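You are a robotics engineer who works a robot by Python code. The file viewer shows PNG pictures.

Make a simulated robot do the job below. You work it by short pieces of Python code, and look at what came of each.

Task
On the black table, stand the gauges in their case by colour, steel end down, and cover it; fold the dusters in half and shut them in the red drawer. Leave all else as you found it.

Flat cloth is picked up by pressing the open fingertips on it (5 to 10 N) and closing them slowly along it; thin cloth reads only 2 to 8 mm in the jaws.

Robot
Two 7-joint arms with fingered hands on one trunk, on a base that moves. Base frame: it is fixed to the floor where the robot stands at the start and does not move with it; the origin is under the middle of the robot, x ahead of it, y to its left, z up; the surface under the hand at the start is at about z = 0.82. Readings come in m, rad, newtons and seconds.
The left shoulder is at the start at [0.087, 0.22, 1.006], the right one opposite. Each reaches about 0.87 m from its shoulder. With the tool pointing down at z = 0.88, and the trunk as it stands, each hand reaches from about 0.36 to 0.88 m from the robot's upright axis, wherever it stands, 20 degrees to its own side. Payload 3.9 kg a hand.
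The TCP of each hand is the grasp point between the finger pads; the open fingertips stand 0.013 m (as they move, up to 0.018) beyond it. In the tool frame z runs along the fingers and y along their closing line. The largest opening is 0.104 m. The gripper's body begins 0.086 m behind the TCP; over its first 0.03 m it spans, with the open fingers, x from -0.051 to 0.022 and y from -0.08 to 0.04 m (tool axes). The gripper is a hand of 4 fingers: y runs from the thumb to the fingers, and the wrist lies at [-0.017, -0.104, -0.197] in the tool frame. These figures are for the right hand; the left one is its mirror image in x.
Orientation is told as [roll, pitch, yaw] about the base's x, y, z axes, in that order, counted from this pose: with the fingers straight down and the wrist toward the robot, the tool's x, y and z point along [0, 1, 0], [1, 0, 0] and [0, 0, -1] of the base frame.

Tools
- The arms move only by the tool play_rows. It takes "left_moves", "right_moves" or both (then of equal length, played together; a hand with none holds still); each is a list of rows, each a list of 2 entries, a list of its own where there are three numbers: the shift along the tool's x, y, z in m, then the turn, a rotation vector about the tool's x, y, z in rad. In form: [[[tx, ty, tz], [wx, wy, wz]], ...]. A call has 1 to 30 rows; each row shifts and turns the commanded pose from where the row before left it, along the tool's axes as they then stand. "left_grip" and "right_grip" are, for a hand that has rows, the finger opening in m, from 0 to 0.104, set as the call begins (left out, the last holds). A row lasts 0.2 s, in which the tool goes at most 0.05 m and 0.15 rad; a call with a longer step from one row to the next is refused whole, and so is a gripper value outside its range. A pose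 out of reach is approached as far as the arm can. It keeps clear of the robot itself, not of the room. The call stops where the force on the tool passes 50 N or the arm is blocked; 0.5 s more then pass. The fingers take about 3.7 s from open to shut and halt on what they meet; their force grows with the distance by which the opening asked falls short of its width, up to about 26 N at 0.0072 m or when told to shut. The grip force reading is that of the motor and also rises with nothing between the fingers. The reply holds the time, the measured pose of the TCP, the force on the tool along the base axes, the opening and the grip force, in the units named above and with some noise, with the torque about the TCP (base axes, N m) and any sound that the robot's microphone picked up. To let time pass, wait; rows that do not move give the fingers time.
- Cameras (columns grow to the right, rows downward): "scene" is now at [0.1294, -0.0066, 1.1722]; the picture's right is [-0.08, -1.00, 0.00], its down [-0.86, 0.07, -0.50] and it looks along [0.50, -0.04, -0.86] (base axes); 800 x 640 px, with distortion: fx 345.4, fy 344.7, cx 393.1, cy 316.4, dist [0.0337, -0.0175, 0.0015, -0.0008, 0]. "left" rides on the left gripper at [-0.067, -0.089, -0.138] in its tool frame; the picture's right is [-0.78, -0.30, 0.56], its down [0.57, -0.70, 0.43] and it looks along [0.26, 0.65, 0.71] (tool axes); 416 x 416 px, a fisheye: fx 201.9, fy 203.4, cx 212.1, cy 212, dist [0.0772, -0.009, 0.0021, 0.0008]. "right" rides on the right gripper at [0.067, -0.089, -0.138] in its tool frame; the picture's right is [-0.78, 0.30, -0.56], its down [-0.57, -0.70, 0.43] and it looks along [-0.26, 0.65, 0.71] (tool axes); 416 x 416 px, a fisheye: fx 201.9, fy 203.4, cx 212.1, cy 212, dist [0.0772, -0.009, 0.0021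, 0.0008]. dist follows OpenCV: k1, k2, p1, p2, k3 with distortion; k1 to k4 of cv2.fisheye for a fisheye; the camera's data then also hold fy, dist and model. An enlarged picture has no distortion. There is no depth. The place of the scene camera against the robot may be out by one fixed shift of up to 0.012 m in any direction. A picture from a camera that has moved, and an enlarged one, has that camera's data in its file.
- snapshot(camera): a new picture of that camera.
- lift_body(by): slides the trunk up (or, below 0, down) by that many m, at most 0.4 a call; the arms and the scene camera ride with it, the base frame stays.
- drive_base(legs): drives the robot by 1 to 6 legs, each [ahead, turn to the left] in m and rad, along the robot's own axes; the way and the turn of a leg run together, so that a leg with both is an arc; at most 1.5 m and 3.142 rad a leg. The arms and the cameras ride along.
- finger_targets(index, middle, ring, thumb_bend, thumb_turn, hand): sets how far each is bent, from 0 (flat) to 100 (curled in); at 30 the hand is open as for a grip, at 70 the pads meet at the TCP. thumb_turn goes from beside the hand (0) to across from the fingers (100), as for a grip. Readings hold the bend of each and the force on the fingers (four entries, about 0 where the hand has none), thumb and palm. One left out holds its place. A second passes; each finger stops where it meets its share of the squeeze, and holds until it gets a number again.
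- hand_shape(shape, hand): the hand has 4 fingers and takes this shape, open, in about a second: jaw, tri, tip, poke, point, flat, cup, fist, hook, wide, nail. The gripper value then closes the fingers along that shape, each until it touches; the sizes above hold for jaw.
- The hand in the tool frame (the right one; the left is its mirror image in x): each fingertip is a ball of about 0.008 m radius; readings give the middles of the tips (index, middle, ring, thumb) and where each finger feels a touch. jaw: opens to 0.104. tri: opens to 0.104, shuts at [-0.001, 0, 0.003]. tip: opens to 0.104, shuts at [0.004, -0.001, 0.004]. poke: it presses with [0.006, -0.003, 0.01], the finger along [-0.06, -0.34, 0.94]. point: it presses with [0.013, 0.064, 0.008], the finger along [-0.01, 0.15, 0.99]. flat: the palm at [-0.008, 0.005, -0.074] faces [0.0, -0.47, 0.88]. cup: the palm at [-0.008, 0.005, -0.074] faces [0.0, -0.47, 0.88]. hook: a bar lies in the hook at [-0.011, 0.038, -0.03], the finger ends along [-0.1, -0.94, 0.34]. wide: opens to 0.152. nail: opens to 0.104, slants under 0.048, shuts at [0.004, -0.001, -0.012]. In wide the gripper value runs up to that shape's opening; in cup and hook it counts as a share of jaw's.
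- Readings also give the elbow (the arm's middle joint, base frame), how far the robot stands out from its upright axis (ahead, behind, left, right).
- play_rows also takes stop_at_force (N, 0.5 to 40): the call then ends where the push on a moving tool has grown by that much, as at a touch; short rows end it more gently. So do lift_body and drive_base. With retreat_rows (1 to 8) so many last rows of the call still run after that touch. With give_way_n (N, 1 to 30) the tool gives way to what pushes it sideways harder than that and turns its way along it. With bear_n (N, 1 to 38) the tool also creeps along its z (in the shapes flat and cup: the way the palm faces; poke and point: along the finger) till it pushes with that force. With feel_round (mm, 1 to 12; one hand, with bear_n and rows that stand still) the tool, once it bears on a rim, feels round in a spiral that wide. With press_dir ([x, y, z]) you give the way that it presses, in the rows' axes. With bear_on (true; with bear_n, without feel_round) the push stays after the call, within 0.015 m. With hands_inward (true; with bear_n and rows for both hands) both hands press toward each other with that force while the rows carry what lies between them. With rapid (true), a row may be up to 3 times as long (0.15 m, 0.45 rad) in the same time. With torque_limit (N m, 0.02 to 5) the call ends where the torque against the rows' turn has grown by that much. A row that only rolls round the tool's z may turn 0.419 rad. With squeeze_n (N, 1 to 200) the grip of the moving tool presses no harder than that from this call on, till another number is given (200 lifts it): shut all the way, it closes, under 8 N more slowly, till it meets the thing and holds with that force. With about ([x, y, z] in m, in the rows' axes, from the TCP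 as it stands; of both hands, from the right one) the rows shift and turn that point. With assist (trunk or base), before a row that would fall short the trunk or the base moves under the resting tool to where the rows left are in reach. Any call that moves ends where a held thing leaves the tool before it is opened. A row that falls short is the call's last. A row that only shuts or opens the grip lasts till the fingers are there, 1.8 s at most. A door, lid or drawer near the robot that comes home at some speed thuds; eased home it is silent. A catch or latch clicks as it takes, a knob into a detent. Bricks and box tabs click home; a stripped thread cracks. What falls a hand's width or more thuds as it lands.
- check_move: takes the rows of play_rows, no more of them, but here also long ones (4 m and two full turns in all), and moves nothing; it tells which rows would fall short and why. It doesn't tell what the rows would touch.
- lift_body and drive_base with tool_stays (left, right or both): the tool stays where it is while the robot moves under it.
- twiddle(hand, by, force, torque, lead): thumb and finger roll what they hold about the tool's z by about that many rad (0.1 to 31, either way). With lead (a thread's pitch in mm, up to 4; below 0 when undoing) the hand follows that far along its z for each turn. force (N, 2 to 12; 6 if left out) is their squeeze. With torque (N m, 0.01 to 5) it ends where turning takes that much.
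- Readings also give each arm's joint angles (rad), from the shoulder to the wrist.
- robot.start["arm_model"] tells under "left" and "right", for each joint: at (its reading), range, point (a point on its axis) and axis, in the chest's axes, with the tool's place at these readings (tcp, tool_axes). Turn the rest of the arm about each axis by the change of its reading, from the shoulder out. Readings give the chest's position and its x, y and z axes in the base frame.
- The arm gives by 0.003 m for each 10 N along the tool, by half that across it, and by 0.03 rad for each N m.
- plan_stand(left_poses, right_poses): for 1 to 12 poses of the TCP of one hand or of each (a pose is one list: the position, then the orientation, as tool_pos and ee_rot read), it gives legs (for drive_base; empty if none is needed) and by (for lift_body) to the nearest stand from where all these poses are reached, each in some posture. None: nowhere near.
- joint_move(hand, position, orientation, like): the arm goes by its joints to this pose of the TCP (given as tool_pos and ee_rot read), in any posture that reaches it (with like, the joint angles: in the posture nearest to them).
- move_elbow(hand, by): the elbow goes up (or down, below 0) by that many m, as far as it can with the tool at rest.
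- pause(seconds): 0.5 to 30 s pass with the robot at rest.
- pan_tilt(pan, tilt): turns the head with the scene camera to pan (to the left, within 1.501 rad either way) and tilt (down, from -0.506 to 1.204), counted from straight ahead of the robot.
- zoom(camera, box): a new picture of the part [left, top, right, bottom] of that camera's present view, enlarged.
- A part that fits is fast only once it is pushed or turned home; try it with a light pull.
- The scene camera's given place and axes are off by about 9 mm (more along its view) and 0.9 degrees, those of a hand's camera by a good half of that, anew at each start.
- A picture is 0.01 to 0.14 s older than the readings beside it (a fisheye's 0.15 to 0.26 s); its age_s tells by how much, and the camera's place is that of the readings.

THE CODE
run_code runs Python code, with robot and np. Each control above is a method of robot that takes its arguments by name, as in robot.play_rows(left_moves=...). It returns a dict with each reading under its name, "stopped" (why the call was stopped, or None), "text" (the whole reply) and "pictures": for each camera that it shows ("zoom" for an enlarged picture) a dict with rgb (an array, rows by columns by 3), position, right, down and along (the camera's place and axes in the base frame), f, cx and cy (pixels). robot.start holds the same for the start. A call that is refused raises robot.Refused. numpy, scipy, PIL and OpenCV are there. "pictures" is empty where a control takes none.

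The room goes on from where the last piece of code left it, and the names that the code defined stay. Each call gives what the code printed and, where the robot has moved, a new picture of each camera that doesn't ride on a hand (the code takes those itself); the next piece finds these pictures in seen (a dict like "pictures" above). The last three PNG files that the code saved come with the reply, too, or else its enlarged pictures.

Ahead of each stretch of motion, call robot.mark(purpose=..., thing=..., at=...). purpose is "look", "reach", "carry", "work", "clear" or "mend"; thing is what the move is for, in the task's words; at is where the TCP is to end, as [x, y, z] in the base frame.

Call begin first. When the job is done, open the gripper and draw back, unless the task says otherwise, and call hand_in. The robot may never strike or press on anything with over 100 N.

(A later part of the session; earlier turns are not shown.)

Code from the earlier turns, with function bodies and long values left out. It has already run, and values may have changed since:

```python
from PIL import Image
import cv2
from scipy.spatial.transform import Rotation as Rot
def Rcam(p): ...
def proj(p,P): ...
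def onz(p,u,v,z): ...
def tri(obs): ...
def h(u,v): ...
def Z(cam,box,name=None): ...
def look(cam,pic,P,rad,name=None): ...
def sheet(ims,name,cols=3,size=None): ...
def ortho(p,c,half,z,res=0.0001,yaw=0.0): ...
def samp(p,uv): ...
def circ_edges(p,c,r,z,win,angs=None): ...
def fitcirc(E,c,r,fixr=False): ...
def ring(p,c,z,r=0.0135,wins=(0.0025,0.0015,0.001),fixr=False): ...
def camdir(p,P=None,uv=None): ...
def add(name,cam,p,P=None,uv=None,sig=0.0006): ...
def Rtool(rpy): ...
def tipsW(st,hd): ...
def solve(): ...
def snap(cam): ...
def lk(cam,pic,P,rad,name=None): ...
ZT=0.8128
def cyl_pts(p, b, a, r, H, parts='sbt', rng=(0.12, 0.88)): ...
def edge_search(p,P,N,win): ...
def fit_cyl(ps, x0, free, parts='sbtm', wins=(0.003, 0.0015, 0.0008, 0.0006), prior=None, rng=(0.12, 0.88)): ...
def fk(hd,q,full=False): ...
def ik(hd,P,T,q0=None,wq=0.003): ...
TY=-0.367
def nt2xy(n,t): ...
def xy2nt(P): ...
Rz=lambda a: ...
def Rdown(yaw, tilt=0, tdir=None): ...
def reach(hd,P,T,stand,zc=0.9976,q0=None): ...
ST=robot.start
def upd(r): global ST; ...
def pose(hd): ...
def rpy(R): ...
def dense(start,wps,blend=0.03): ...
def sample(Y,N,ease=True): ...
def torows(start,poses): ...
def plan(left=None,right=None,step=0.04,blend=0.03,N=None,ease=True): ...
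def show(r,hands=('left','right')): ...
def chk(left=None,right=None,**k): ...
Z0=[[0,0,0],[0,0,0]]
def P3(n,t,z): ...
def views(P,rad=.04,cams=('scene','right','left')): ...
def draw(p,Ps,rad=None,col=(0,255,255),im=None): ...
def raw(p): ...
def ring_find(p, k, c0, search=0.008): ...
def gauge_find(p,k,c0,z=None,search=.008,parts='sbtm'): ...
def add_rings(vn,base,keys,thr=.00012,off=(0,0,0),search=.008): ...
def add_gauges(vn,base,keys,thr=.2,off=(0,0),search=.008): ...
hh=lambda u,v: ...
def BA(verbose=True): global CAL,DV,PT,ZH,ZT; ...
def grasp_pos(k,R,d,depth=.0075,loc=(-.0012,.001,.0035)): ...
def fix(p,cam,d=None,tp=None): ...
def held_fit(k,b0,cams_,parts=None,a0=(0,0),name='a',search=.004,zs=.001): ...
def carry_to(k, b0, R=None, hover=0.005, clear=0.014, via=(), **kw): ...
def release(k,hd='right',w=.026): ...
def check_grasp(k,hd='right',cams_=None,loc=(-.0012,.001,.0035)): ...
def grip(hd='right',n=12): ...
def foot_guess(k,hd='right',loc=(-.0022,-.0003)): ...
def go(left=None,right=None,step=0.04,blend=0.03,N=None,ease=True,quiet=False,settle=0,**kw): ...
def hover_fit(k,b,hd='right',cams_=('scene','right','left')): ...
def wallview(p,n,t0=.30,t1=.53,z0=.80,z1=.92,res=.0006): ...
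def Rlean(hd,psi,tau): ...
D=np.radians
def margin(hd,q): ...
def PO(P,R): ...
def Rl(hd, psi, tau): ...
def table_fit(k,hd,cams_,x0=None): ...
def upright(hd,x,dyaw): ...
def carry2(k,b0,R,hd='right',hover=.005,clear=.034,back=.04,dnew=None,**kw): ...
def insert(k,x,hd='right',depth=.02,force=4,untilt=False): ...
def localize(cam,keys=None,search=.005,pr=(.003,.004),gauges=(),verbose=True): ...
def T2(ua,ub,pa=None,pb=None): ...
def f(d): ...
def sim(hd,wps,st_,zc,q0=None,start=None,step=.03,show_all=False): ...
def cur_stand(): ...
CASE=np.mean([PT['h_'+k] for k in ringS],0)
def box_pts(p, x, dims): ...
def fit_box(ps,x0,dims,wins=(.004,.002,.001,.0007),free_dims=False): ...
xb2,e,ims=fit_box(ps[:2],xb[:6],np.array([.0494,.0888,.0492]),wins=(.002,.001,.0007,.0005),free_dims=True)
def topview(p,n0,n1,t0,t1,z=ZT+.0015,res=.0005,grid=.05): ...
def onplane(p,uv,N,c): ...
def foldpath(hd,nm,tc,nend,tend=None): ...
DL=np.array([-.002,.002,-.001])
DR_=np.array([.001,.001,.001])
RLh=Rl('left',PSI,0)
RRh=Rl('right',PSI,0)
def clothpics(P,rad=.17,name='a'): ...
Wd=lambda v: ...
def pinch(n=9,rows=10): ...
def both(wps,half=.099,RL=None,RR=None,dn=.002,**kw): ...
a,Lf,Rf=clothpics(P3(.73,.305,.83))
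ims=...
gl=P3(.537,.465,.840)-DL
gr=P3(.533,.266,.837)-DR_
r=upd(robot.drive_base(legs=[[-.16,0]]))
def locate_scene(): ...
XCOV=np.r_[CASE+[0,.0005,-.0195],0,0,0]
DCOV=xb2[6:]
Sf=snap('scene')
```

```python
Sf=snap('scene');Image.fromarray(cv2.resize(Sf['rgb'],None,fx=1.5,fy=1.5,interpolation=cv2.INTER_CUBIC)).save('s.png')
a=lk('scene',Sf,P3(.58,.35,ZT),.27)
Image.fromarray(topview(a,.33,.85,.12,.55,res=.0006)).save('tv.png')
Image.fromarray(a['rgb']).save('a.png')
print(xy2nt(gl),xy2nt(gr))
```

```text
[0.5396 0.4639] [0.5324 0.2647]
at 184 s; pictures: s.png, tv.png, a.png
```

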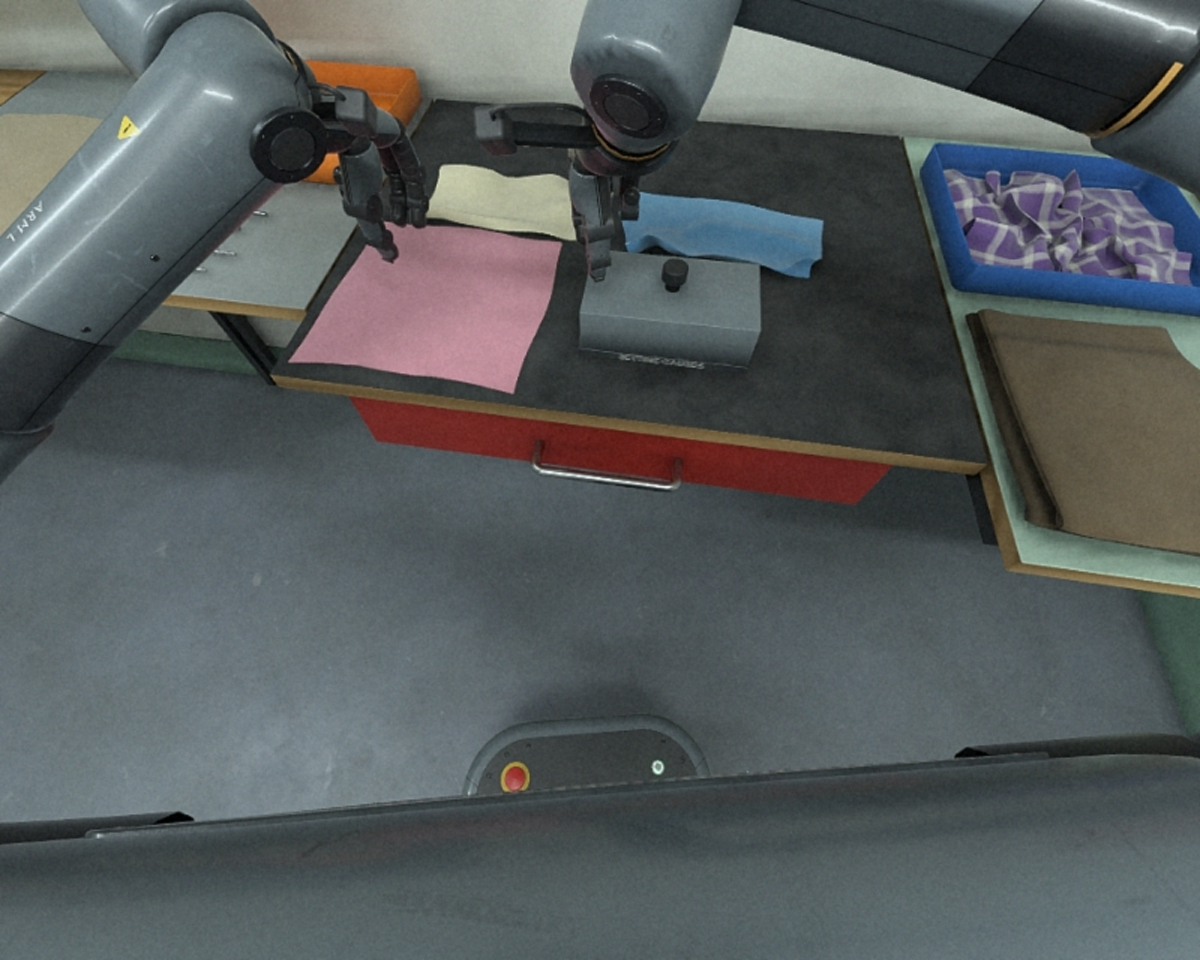

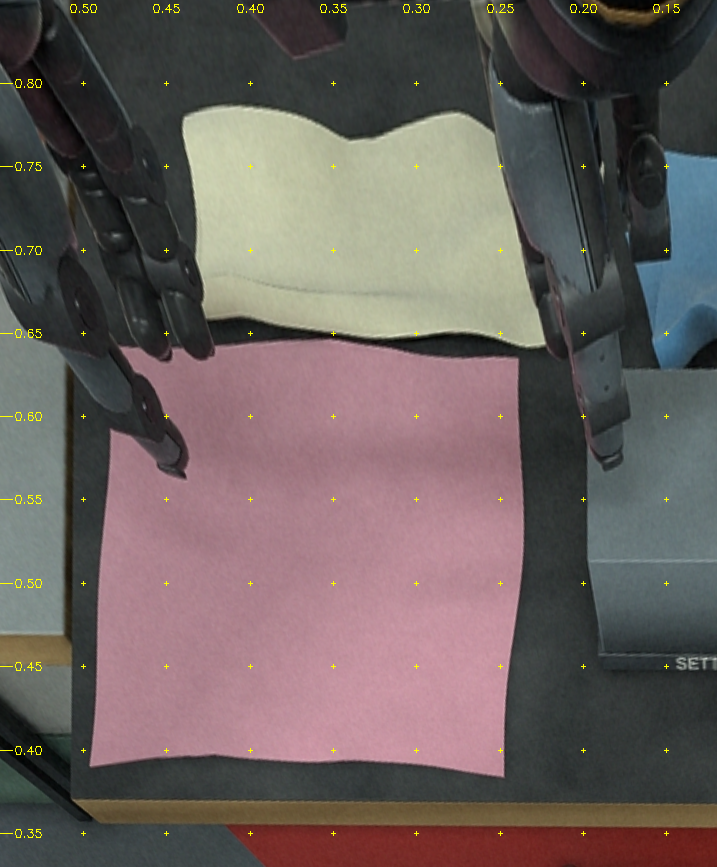

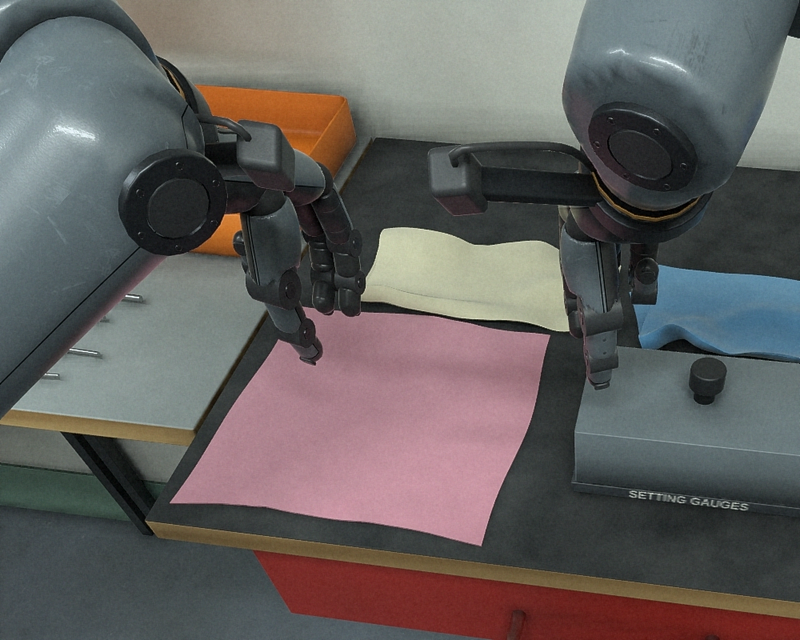

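```python
robot.mark(purpose='reach',thing='pink duster',at=((gl+gr)/2).tolist())
wl=[(gl+[0,0,.065],RLh),(gl,RLh)];wr=[(gr+[0,0,.075],RRh),(gr,RRh)]
print(sim('left',wl,*cur_stand()),sim('right',wr,*cur_stand()))
r=go(left=wl,right=wr,blend=.04,left_grip=.07,right_grip=.07,settle=1)
a,Lf,Rf=clothpics(P3(.52,.365,ZT),.2)
```

```text
{'err': np.float64(0.0), 'elbow_min': array([0.27, 0.41, 0.96]), 'q4': (np.float64(1.62), np.float64(1.95)), 'qend': array([ 0.73,  0.88, -0.54,  1.62,  1.  , -1.18,  0.19])} {'err': np.float64(0.0), 'elbow_min': array([ 0.37, -0.28,  1.08]), 'q4': (np.float64(1.34), np.float64(1.68)), 'qend': array([ 1.42,  0.58, -1.25,  1.34, -2.2 ,  1.24, -2.  ])}
t 185.7 stopped: None
  left [0.6697 0.2393 0.8416] [ 0.002 -0.003 -0.576] F [0.4, -0.2, -0.1] w 0.0698 gf 0.1 ff [0.0, 0.0, 0.1, 0.1, 0.0, 0.1] q [ 0.72  0.87 -0.53  1.62  0.99 -1.18  0.19]
  right [0.5917 0.0557 0.8366] [ 0.    -0.003 -0.154] F [-0.3, -0.2, 0.3] w 0.0684 gf 0.0 ff [0.0, 0.0, 0.0, 0.0, 0.0, 0.0] q [ 1.43  0.58 -1.26  1.34 -2.2   1.23 -2.  ]
  >> left joints allow a turn about the tool's z of: [1.222, -0.873] | right joints allow a turn about the tool's z of: [1.396, -0.698] | stops so far: 1
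at 186 s; pictures: scene, a.png
```

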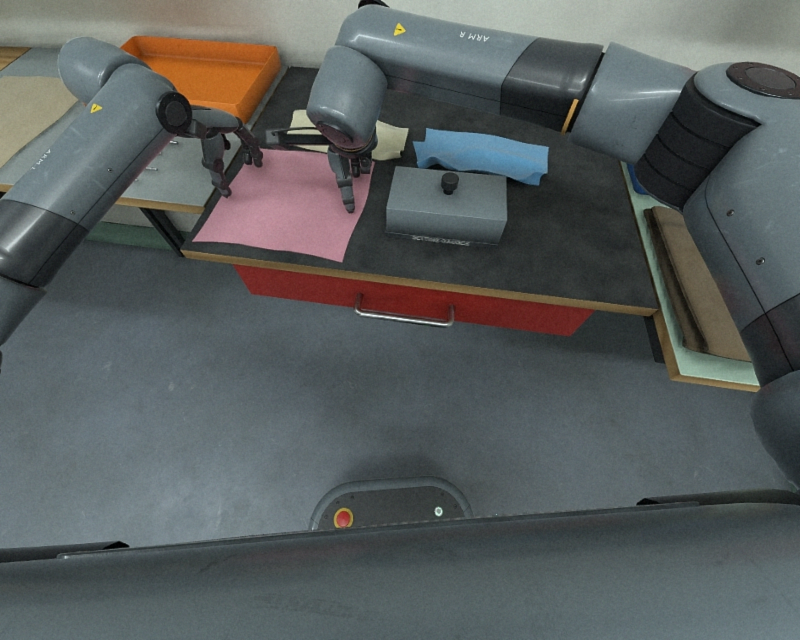

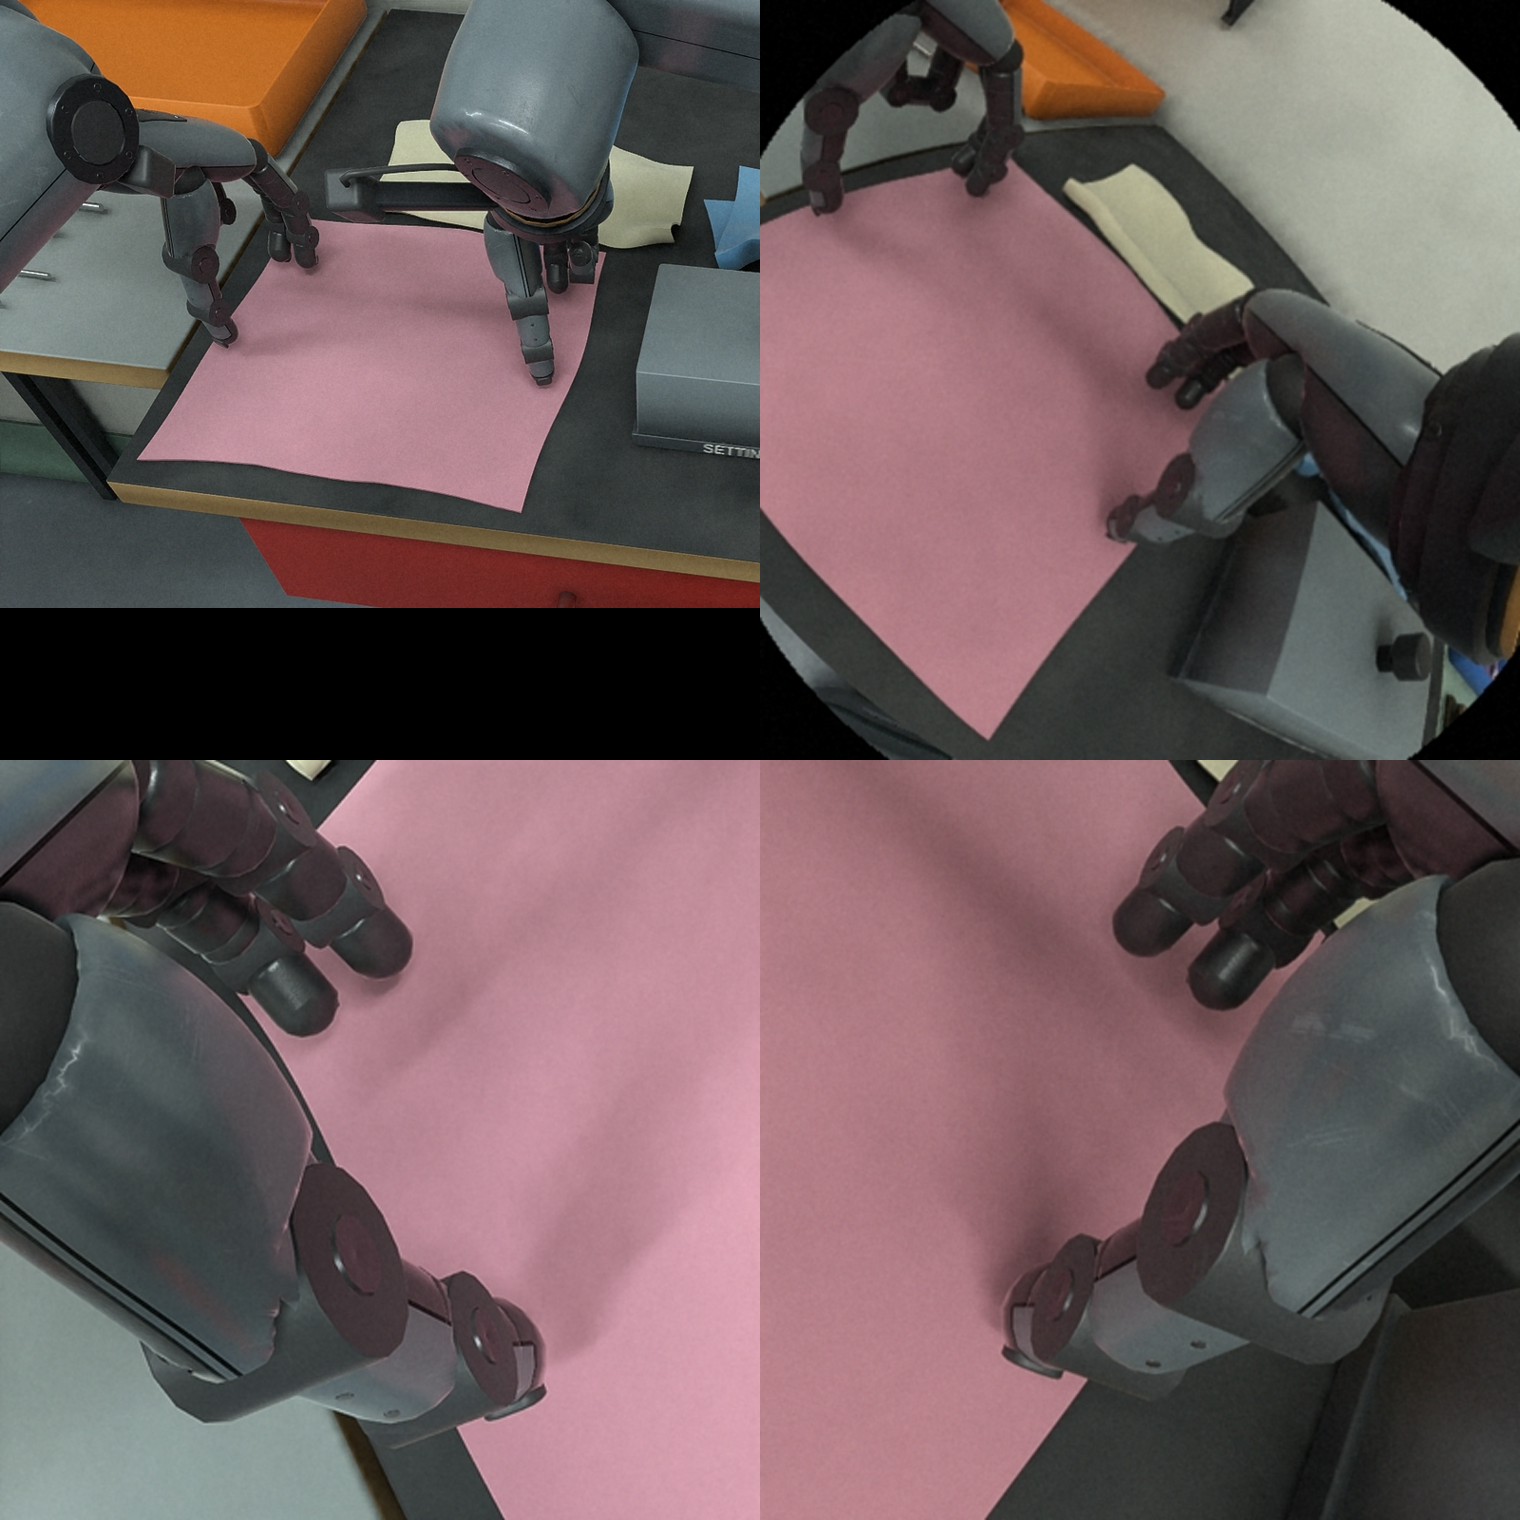

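```python
robot.mark(purpose='work',thing='pink duster (fold in half)',at=P3(.57,.36,1.0).tolist())
pinch()
wps=[(.535,.365,.88),(.545,.362,.96),(.575,.355,1.005)]
print(sim('left',[(P3(n,t+.099,z),RLh) for n,t,z in wps],*cur_stand()),sim('right',[(P3(n,t-.099,z),RRh) for n,t,z in wps],*cur_stand()))
if max(ST['left_grip_width'],ST['right_grip_width'])<.012:
    r=both(wps,step=.025,blend=.04,settle=2)
a,Lf,Rf=clothpics(P3(.56,.355,.92),.2)
```

```text
[1.0, 0.0, 10.0] [0.1, -1.0, 9.3] [0.67, 0.2399, 0.8321] [0.5915, 0.0565, 0.8289]
t 189.7 stopped: stopped in row 3 (left hand): the held thing left the tool; the commanded pose is now the measured one
  left [0.6698 0.2399 0.832 ] [ 0.007 -0.005 -0.576] F [2.3, -1.0, 5.2] w 0.018 gf 0.2 ff [0.0, 0.0, 0.1, 0.0, 0.1, 0.0] q [ 0.71  0.87 -0.54  1.61  0.98 -1.16  0.19]
  right [0.5894 0.0583 0.8275] [ 0.003 -0.002 -0.15 ] F [-0.1, 0.7, 2.3] w 0.0209 gf 19.9 ff [0.0, 0.0, 0.1, 0.0, 0.1, 0.0] q [ 1.42  0.57 -1.27  1.34 -2.21  1.22 -1.99]
  >> left joints allow a turn about the tool's z of: [1.222, -0.873] | right joints allow a turn about the tool's z of: [1.396, -0.698] | stops so far: 1 | stopped in row 3 (left hand): the held thing left the tool; the commanded pose is now the measured one
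[[-0.0068, 0.0068, 0.0044], [0.0107, 0.0204, 0.0038], [0.0303, -0.0075, -0.0543], [-0.0002, -0.0236, 0.0026]] [[0.0081, 0.0109, 0.001], [-0.0102, 0.0149, 0.0012], [-0.0294, -0.0071, -0.0626], [0.0019, -0.0042, -0.0016]]
{'err': np.float64(0.0), 'elbow_min': array([0.27, 0.41, 0.97]), 'q4': (np.float64(1.42), np.float64(1.64)), 'qend': array([ 1.11,  0.84, -0.51,  1.42,  1.12, -1.43,  0.17])} {'err': np.float64(0.0), 'elbow_min': array([ 0.37, -0.28,  1.09]), 'q4': (np.float64(1.12), np.float64(1.34)), 'qend': array([ 1.64,  0.6 , -1.11,  1.12, -2.  ,  1.38, -2.28])}
at 190 s; pictures: scene, a.png
```

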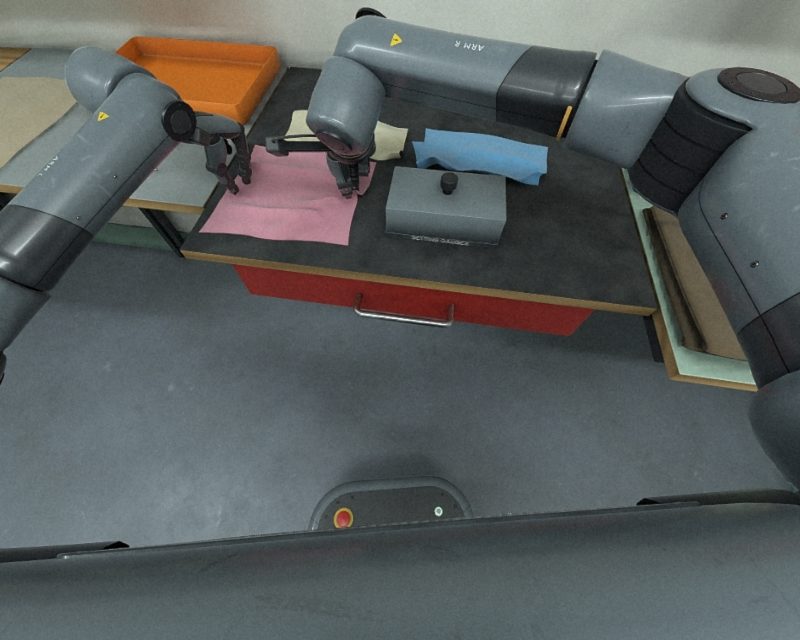

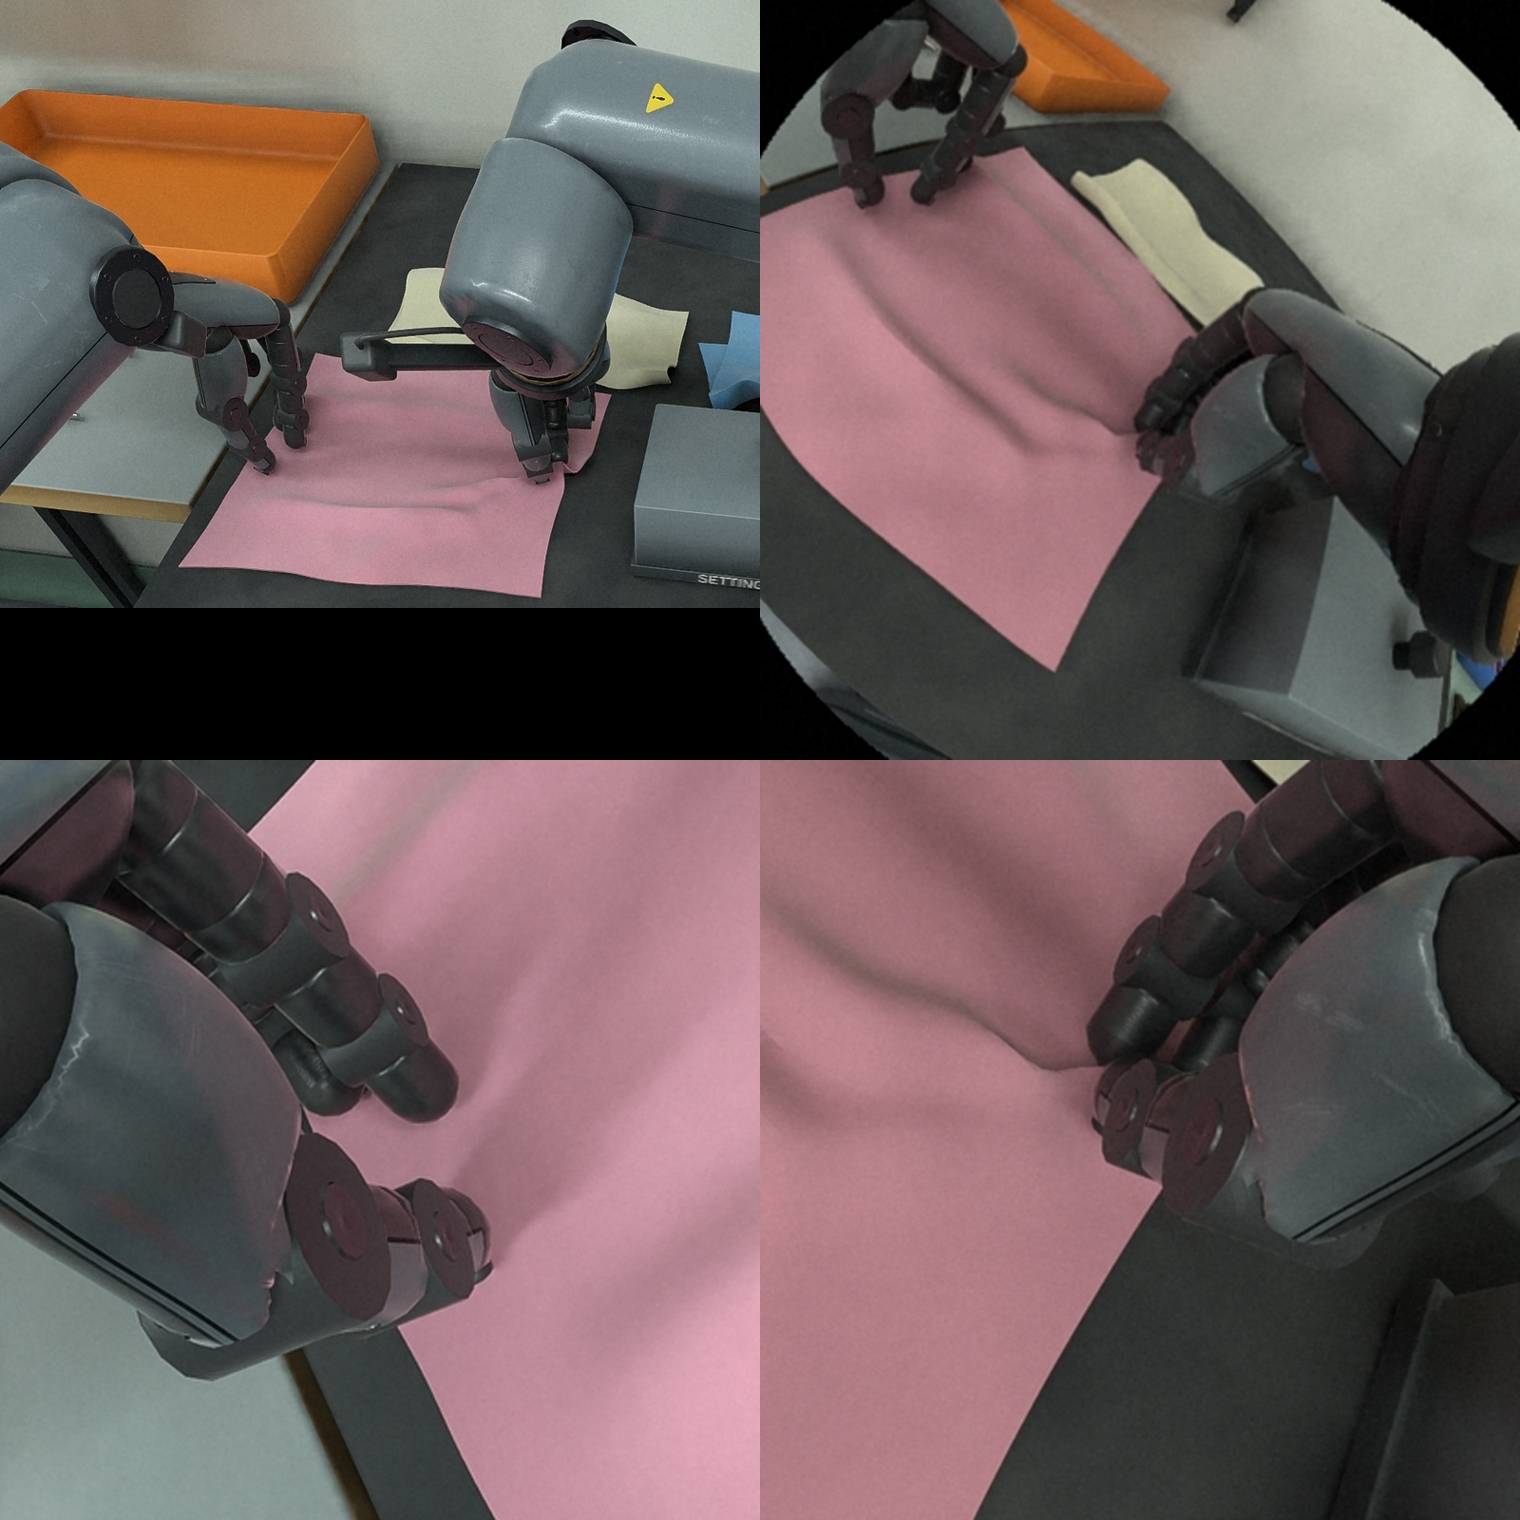

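```python
ims=[topview(p,.33,.72,.18,.55,res=.0005) for p in (a,Lf,Rf)]
sheet(ims,'tv',3)
print(ST['text'])
print([np.r_[xy2nt(p),p[2]].round(3) for p in tipsW('left')] if callable(tipsW) else tipsW)
print([np.r_[xy2nt(p),p[2]].round(3) for p in tipsW('right')])
```

```text
clock: 189.7
left_tool_pos: [0.6698, 0.2399, 0.832]
left_ee_rot: [0.007, -0.005, -0.576]
left_wrist_force: [2.3, -1.0, 5.2]
left_mean force: [-4.38, 2.77, 7.77]
left_moment: [0.07, -0.01, 0.01]
left_grip_width: 0.018
left_gripper_force: 0.2
left_shape: tri
left_bend: [70.0, 61.0, 95.0, 60.0, 100.0]
left_finger forces: [0.0, 0.0, 0.1, 0.0, 0.1, 0.0]
left_fingertips: [[-0.0068, 0.0068, 0.0044], [0.0107, 0.0204, 0.0038], [0.0303, -0.0075, -0.0543], [-0.0002, -0.0236, 0.0026]]
left_joint angles: [0.712, 0.867, -0.541, 1.613, 0.976, -1.159, 0.19]
left_elbow: [0.288, 0.4749, 0.9569]
right_tool_pos: [0.5894, 0.0583, 0.8275]
right_ee_rot: [0.003, -0.002, -0.15]
right_wrist_force: [-0.1, 0.7, 2.3]
right_mean force: [-5.23, 0.23, 8.2]
right_moment: [0.03, -0.07, 0.0]
right_grip_width: 0.0209
right_gripper_force: 19.9
right_shape: tri
right_bend: [70.0, 67.0, 100.0, 81.0, 100.0]
right_finger forces: [0.0, 0.0, 0.1, 0.0, 0.1, 0.0]
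right_fingertips: [[0.0081, 0.0109, 0.001], [-0.0102, 0.0149, 0.0012], [-0.0294, -0.0071, -0.0626], [0.0019, -0.0042, -0.0016]]
right_joint angles: [1.419, 0.571, -1.274, 1.342, -2.206, 1.216, -1.99]
right_elbow: [0.285, -0.2191, 1.0738]
left joints allow a turn about the tool's z of: [1.222, -0.873]
right joints allow a turn about the tool's z of: [1.396, -0.698]
trunk travel left (down, up): [-0.529, 0.411]
robot x, y, heading: [-0.0402, 0.1135, -0.159]
stands out: [0.74, 0.24, 0.49, 0.34]
chest position: [-0.042, 0.113, 1.0764]
chest axes: [[0.9874, -0.1581, 0.0011], [0.1581, 0.9874, 0.0001], [-0.0011, 0.0, 1.0]]
head pan, tilt: [-0.079, 1.042]
stops so far: 1
stopped in row 3 (left hand): the held thing left the tool; the commanded pose is now the measured one
Traceback (most recent call last):
  File "code84", line 4, in <module>
    print([np.r_[xy2nt(p),p[2]].round(3) for p in tipsW('left')] if callable(tipsW) else tipsW)
                                                  ~~~~~^^^^^^^^
TypeError: tipsW() missing 1 required positional argument: 'hd'
at 190 s; pictures: none, as the robot has not moved
```

View /tmp/tv.png

```text
The path /tmp/tv.png does not exist. Please provide a valid path.
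```

```python
sheet(ims,'tv',3)
for hd in('left','right'):
    p,R=pose(hd);print(hd,[np.r_[xy2nt(p+R@np.array(x)),(p+R@np.array(x))[2]].round(3) for x in ST[hd+'_fingertips']])
```

```text
left [array([0.544, 0.456, 0.828]), array([0.561, 0.471, 0.828]), array([0.538, 0.495, 0.886]), array([0.516, 0.469, 0.829])]
right [array([0.538, 0.276, 0.827]), array([0.546, 0.259, 0.826]), array([0.529, 0.235, 0.89 ]), array([0.525, 0.267, 0.829])]
at 190 s; pictures: none, as the robot has not moved
```

```python
sheet([topview(p,.33,.72,.18,.55,res=.0006) for p in (a,Lf,Rf)],'tv2',3)
```

```text
at 190 s; pictures: tv2.png
```

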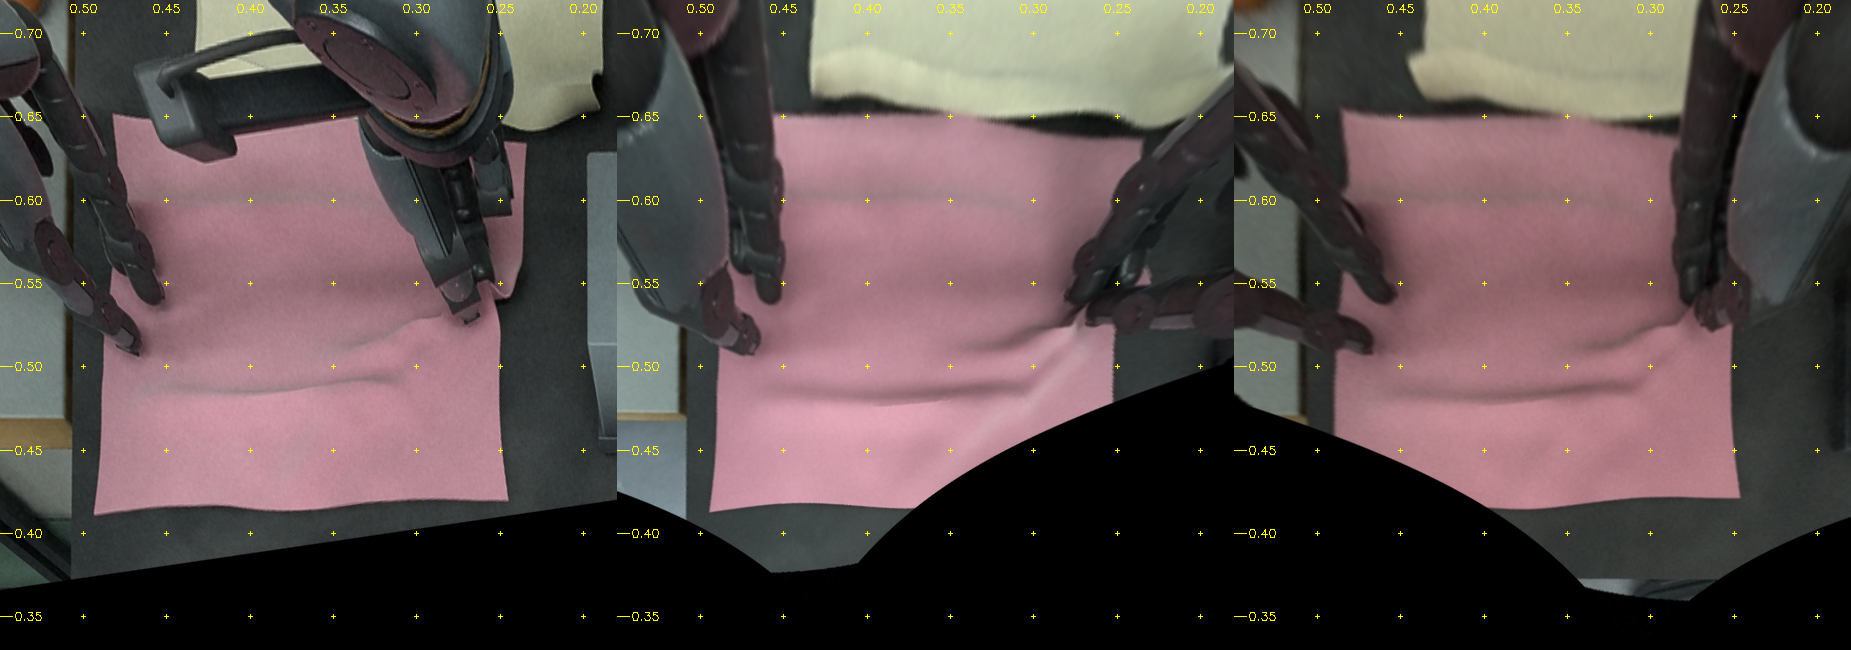

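```python
RL2=Rdown(TY-D(12),D(-1.5),TY-D(12))
g2=P3(.549,.459,.839)-DL
robot.mark(purpose='mend',thing='pink duster (left pinch again)',at=g2.tolist())
r=go(left=[(P3(.543,.462,.846)-DL,RL2),(g2,RL2)],N=5,blend=.004,left_grip=.07,settle=2)
m0=np.array(r['left_moment']);f0=np.array(r['left_wrist_force']);print(m0,r['left_fingertips'])
r=upd(robot.play_rows(left_moves=[Z0]*5,bear_n=9));show(r);print(r['left_moment'],r['left_fingertips'])
dm=np.array(r['left_moment'])-m0;df=np.array(r['left_wrist_force'])-f0
c=np.array([-dm[1],dm[0],0])/df[2];print('centre of pressure (tool)',pose('left')[1].T@c,df)
a,Lf,Rf=clothpics(P3(.52,.365,ZT),.2)
```

```text
t 191.9 stopped: None
  left [0.6782 0.2309 0.8364] [-0.005  0.03  -0.574] F [0.3, -0.3, -0.1] w 0.0691 gf 0.1 ff [0.1, 0.1, 0.0, 0.0, 0.0, 0.1] q [ 0.78  0.83 -0.56  1.54  1.   -1.2   0.18]
  >> left joints allow a turn about the tool's z of: [1.047, -0.873] | stops so far: 1
[0.04 0.04 0.  ] [[-0.0108, 0.0433, 0.0032], [0.0117, 0.0432, 0.0034], [0.0303, -0.0075, -0.0543], [0.0004, -0.0434, 0.0033]]
t 193.4 stopped: None
  left [0.679  0.2303 0.8323] [ 0.002  0.01  -0.574] F [-0.1, 0.1, 8.3] w 0.0684 gf 0.0 ff [0.0, 0.0, 0.0, 0.0, 0.1, 0.0] q [ 0.76  0.83 -0.56  1.54  0.98 -1.17  0.18]
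  right [0.5903 0.0595 0.8304] [ 0.005 -0.005 -0.15 ] F [2.2, 1.4, 5.4] w 0.0 gf 20.4 ff [0.1, 0.0, 0.1, 0.1, 0.0, 0.0] q [ 1.42  0.57 -1.27  1.34 -2.21  1.22 -1.99]
  >> left joints allow a turn about the tool's z of: [1.047, -0.873] | stops so far: 1
[-0.1, -0.3, 0.0] [[-0.0107, 0.0433, 0.0044], [0.0115, 0.042, 0.0034], [0.0303, -0.0075, -0.0543], [0.0004, -0.0434, 0.0033]]
centre of pressure (tool) [ 0.008   0.043  -0.0004] [-0.4  0.4  8.4]
at 193 s; pictures: scene, a.png
```

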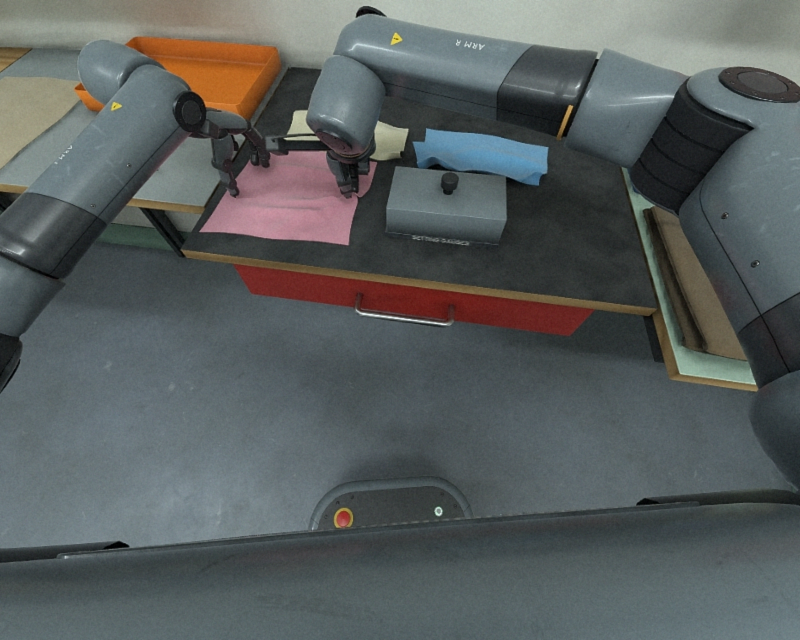

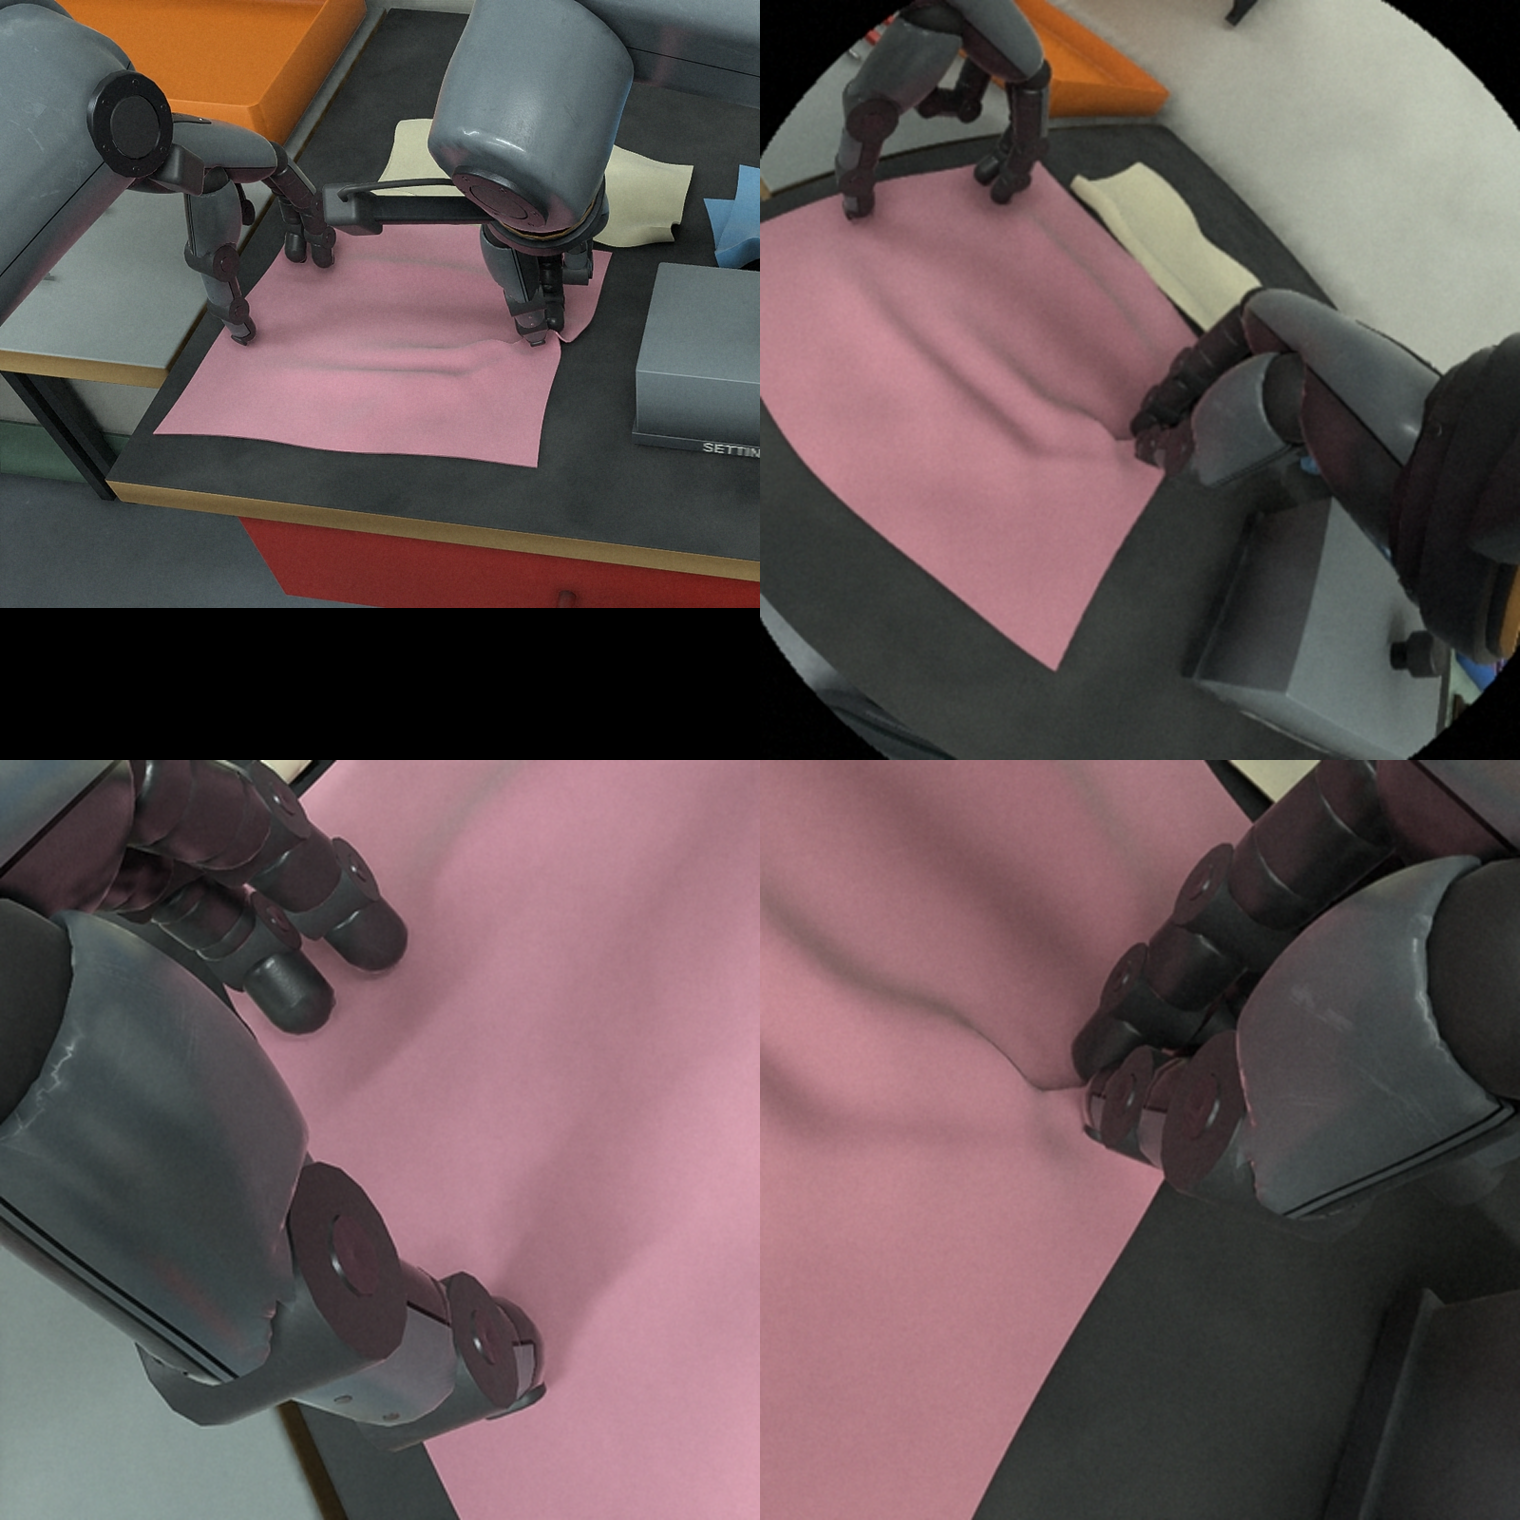

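```python
def cop(r,hd,m0,f0):
    dm=np.array(r[hd+'_moment'])-m0;df=np.array(r[hd+'_wrist_force'])-f0
    p,R=pose(hd);h=.011
    # contact 0.011 below the TCP
    dm=dm-np.cross([0,0,-h],df)
    return (R.T@(np.array([-dm[1],dm[0],0])/df[2]))[:2].round(3),df.round(1)
R=pose('left')[1];w=R.T@(Rdown(TY-D(12),D(-1.5),TY-D(12))[:,0]);
sg=np.sign(Rot.from_matrix(RL2.T@RLh).as_rotvec()[0]);print(Rot.from_matrix(RL2.T@RLh).as_rotvec())
r=upd(robot.play_rows(left_moves=[[[0,0,0],[sg*.012,0,0]]]+[Z0]*2,bear_n=9));show(r,['left']);print(cop(r,'left',m0,f0))
```

```text
[-0.0262  0.      0.    ]
t 194.2 stopped: None
  left [0.6785 0.2305 0.8326] [ 0.003  0.005 -0.575] F [-1.0, 0.5, 8.5] w 0.0688 gf 0.0 ff [0.0, 0.0, 0.0, 0.0, 0.1, 0.1] q [ 0.76  0.83 -0.56  1.55  0.98 -1.17  0.18]
  >> left joints allow a turn about the tool's z of: [1.047, -0.873] | stops so far: 1
(array([0.012, 0.046]), array([-1.3,  0.8,  8.6]))
at 194 s; pictures: scene
```

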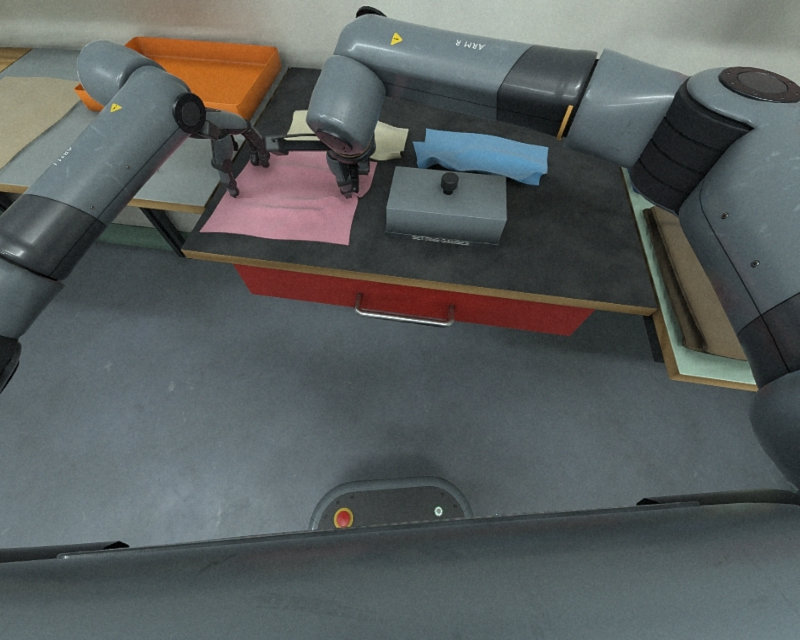

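```python
r=upd(robot.play_rows(left_moves=[[[0,0,0],[sg*.006,0,0]]]+[Z0]*9,bear_n=9,left_grip=0.,squeeze_n=20));show(r);print(r['left_fingertips'],r['left_mean force'],r['left_bend'])
a,Lf,Rf=clothpics(P3(.52,.365,ZT),.2)
sheet([topview(p,.33,.72,.18,.55,res=.0006) for p in (a,Lf,Rf)],'tv2',3)
```

```text
t 196.7 stopped: None
  left [0.6789 0.2303 0.8324] [ 0.     0.005 -0.574] F [2.3, -2.0, 8.8] w 0.0389 gf 2.8 ff [0.1, 0.1, 0.1, 0.0, 0.0, 0.1] q [ 0.76  0.83 -0.56  1.55  0.98 -1.17  0.18]
  right [0.5903 0.0595 0.8303] [ 0.005 -0.005 -0.15 ] F [1.3, 2.2, 5.5] w 0.0 gf 19.7 ff [0.0, 0.1, 0.1, 0.1, 0.1, 0.0] q [ 1.42  0.57 -1.27  1.34 -2.2   1.22 -1.99]
  >> left joints allow a turn about the tool's z of: [1.222, -0.873] | stops so far: 1
[[-0.0085, 0.0124, 0.0041], [0.0117, 0.0415, 0.0027], [0.0303, -0.0075, -0.0543], [0.0002, -0.0278, 0.002]] [0.39, -0.78, 8.76] [67.0, 44.0, 95.0, 54.0, 100.0]
at 197 s; pictures: scene, a.png, tv2.png
```

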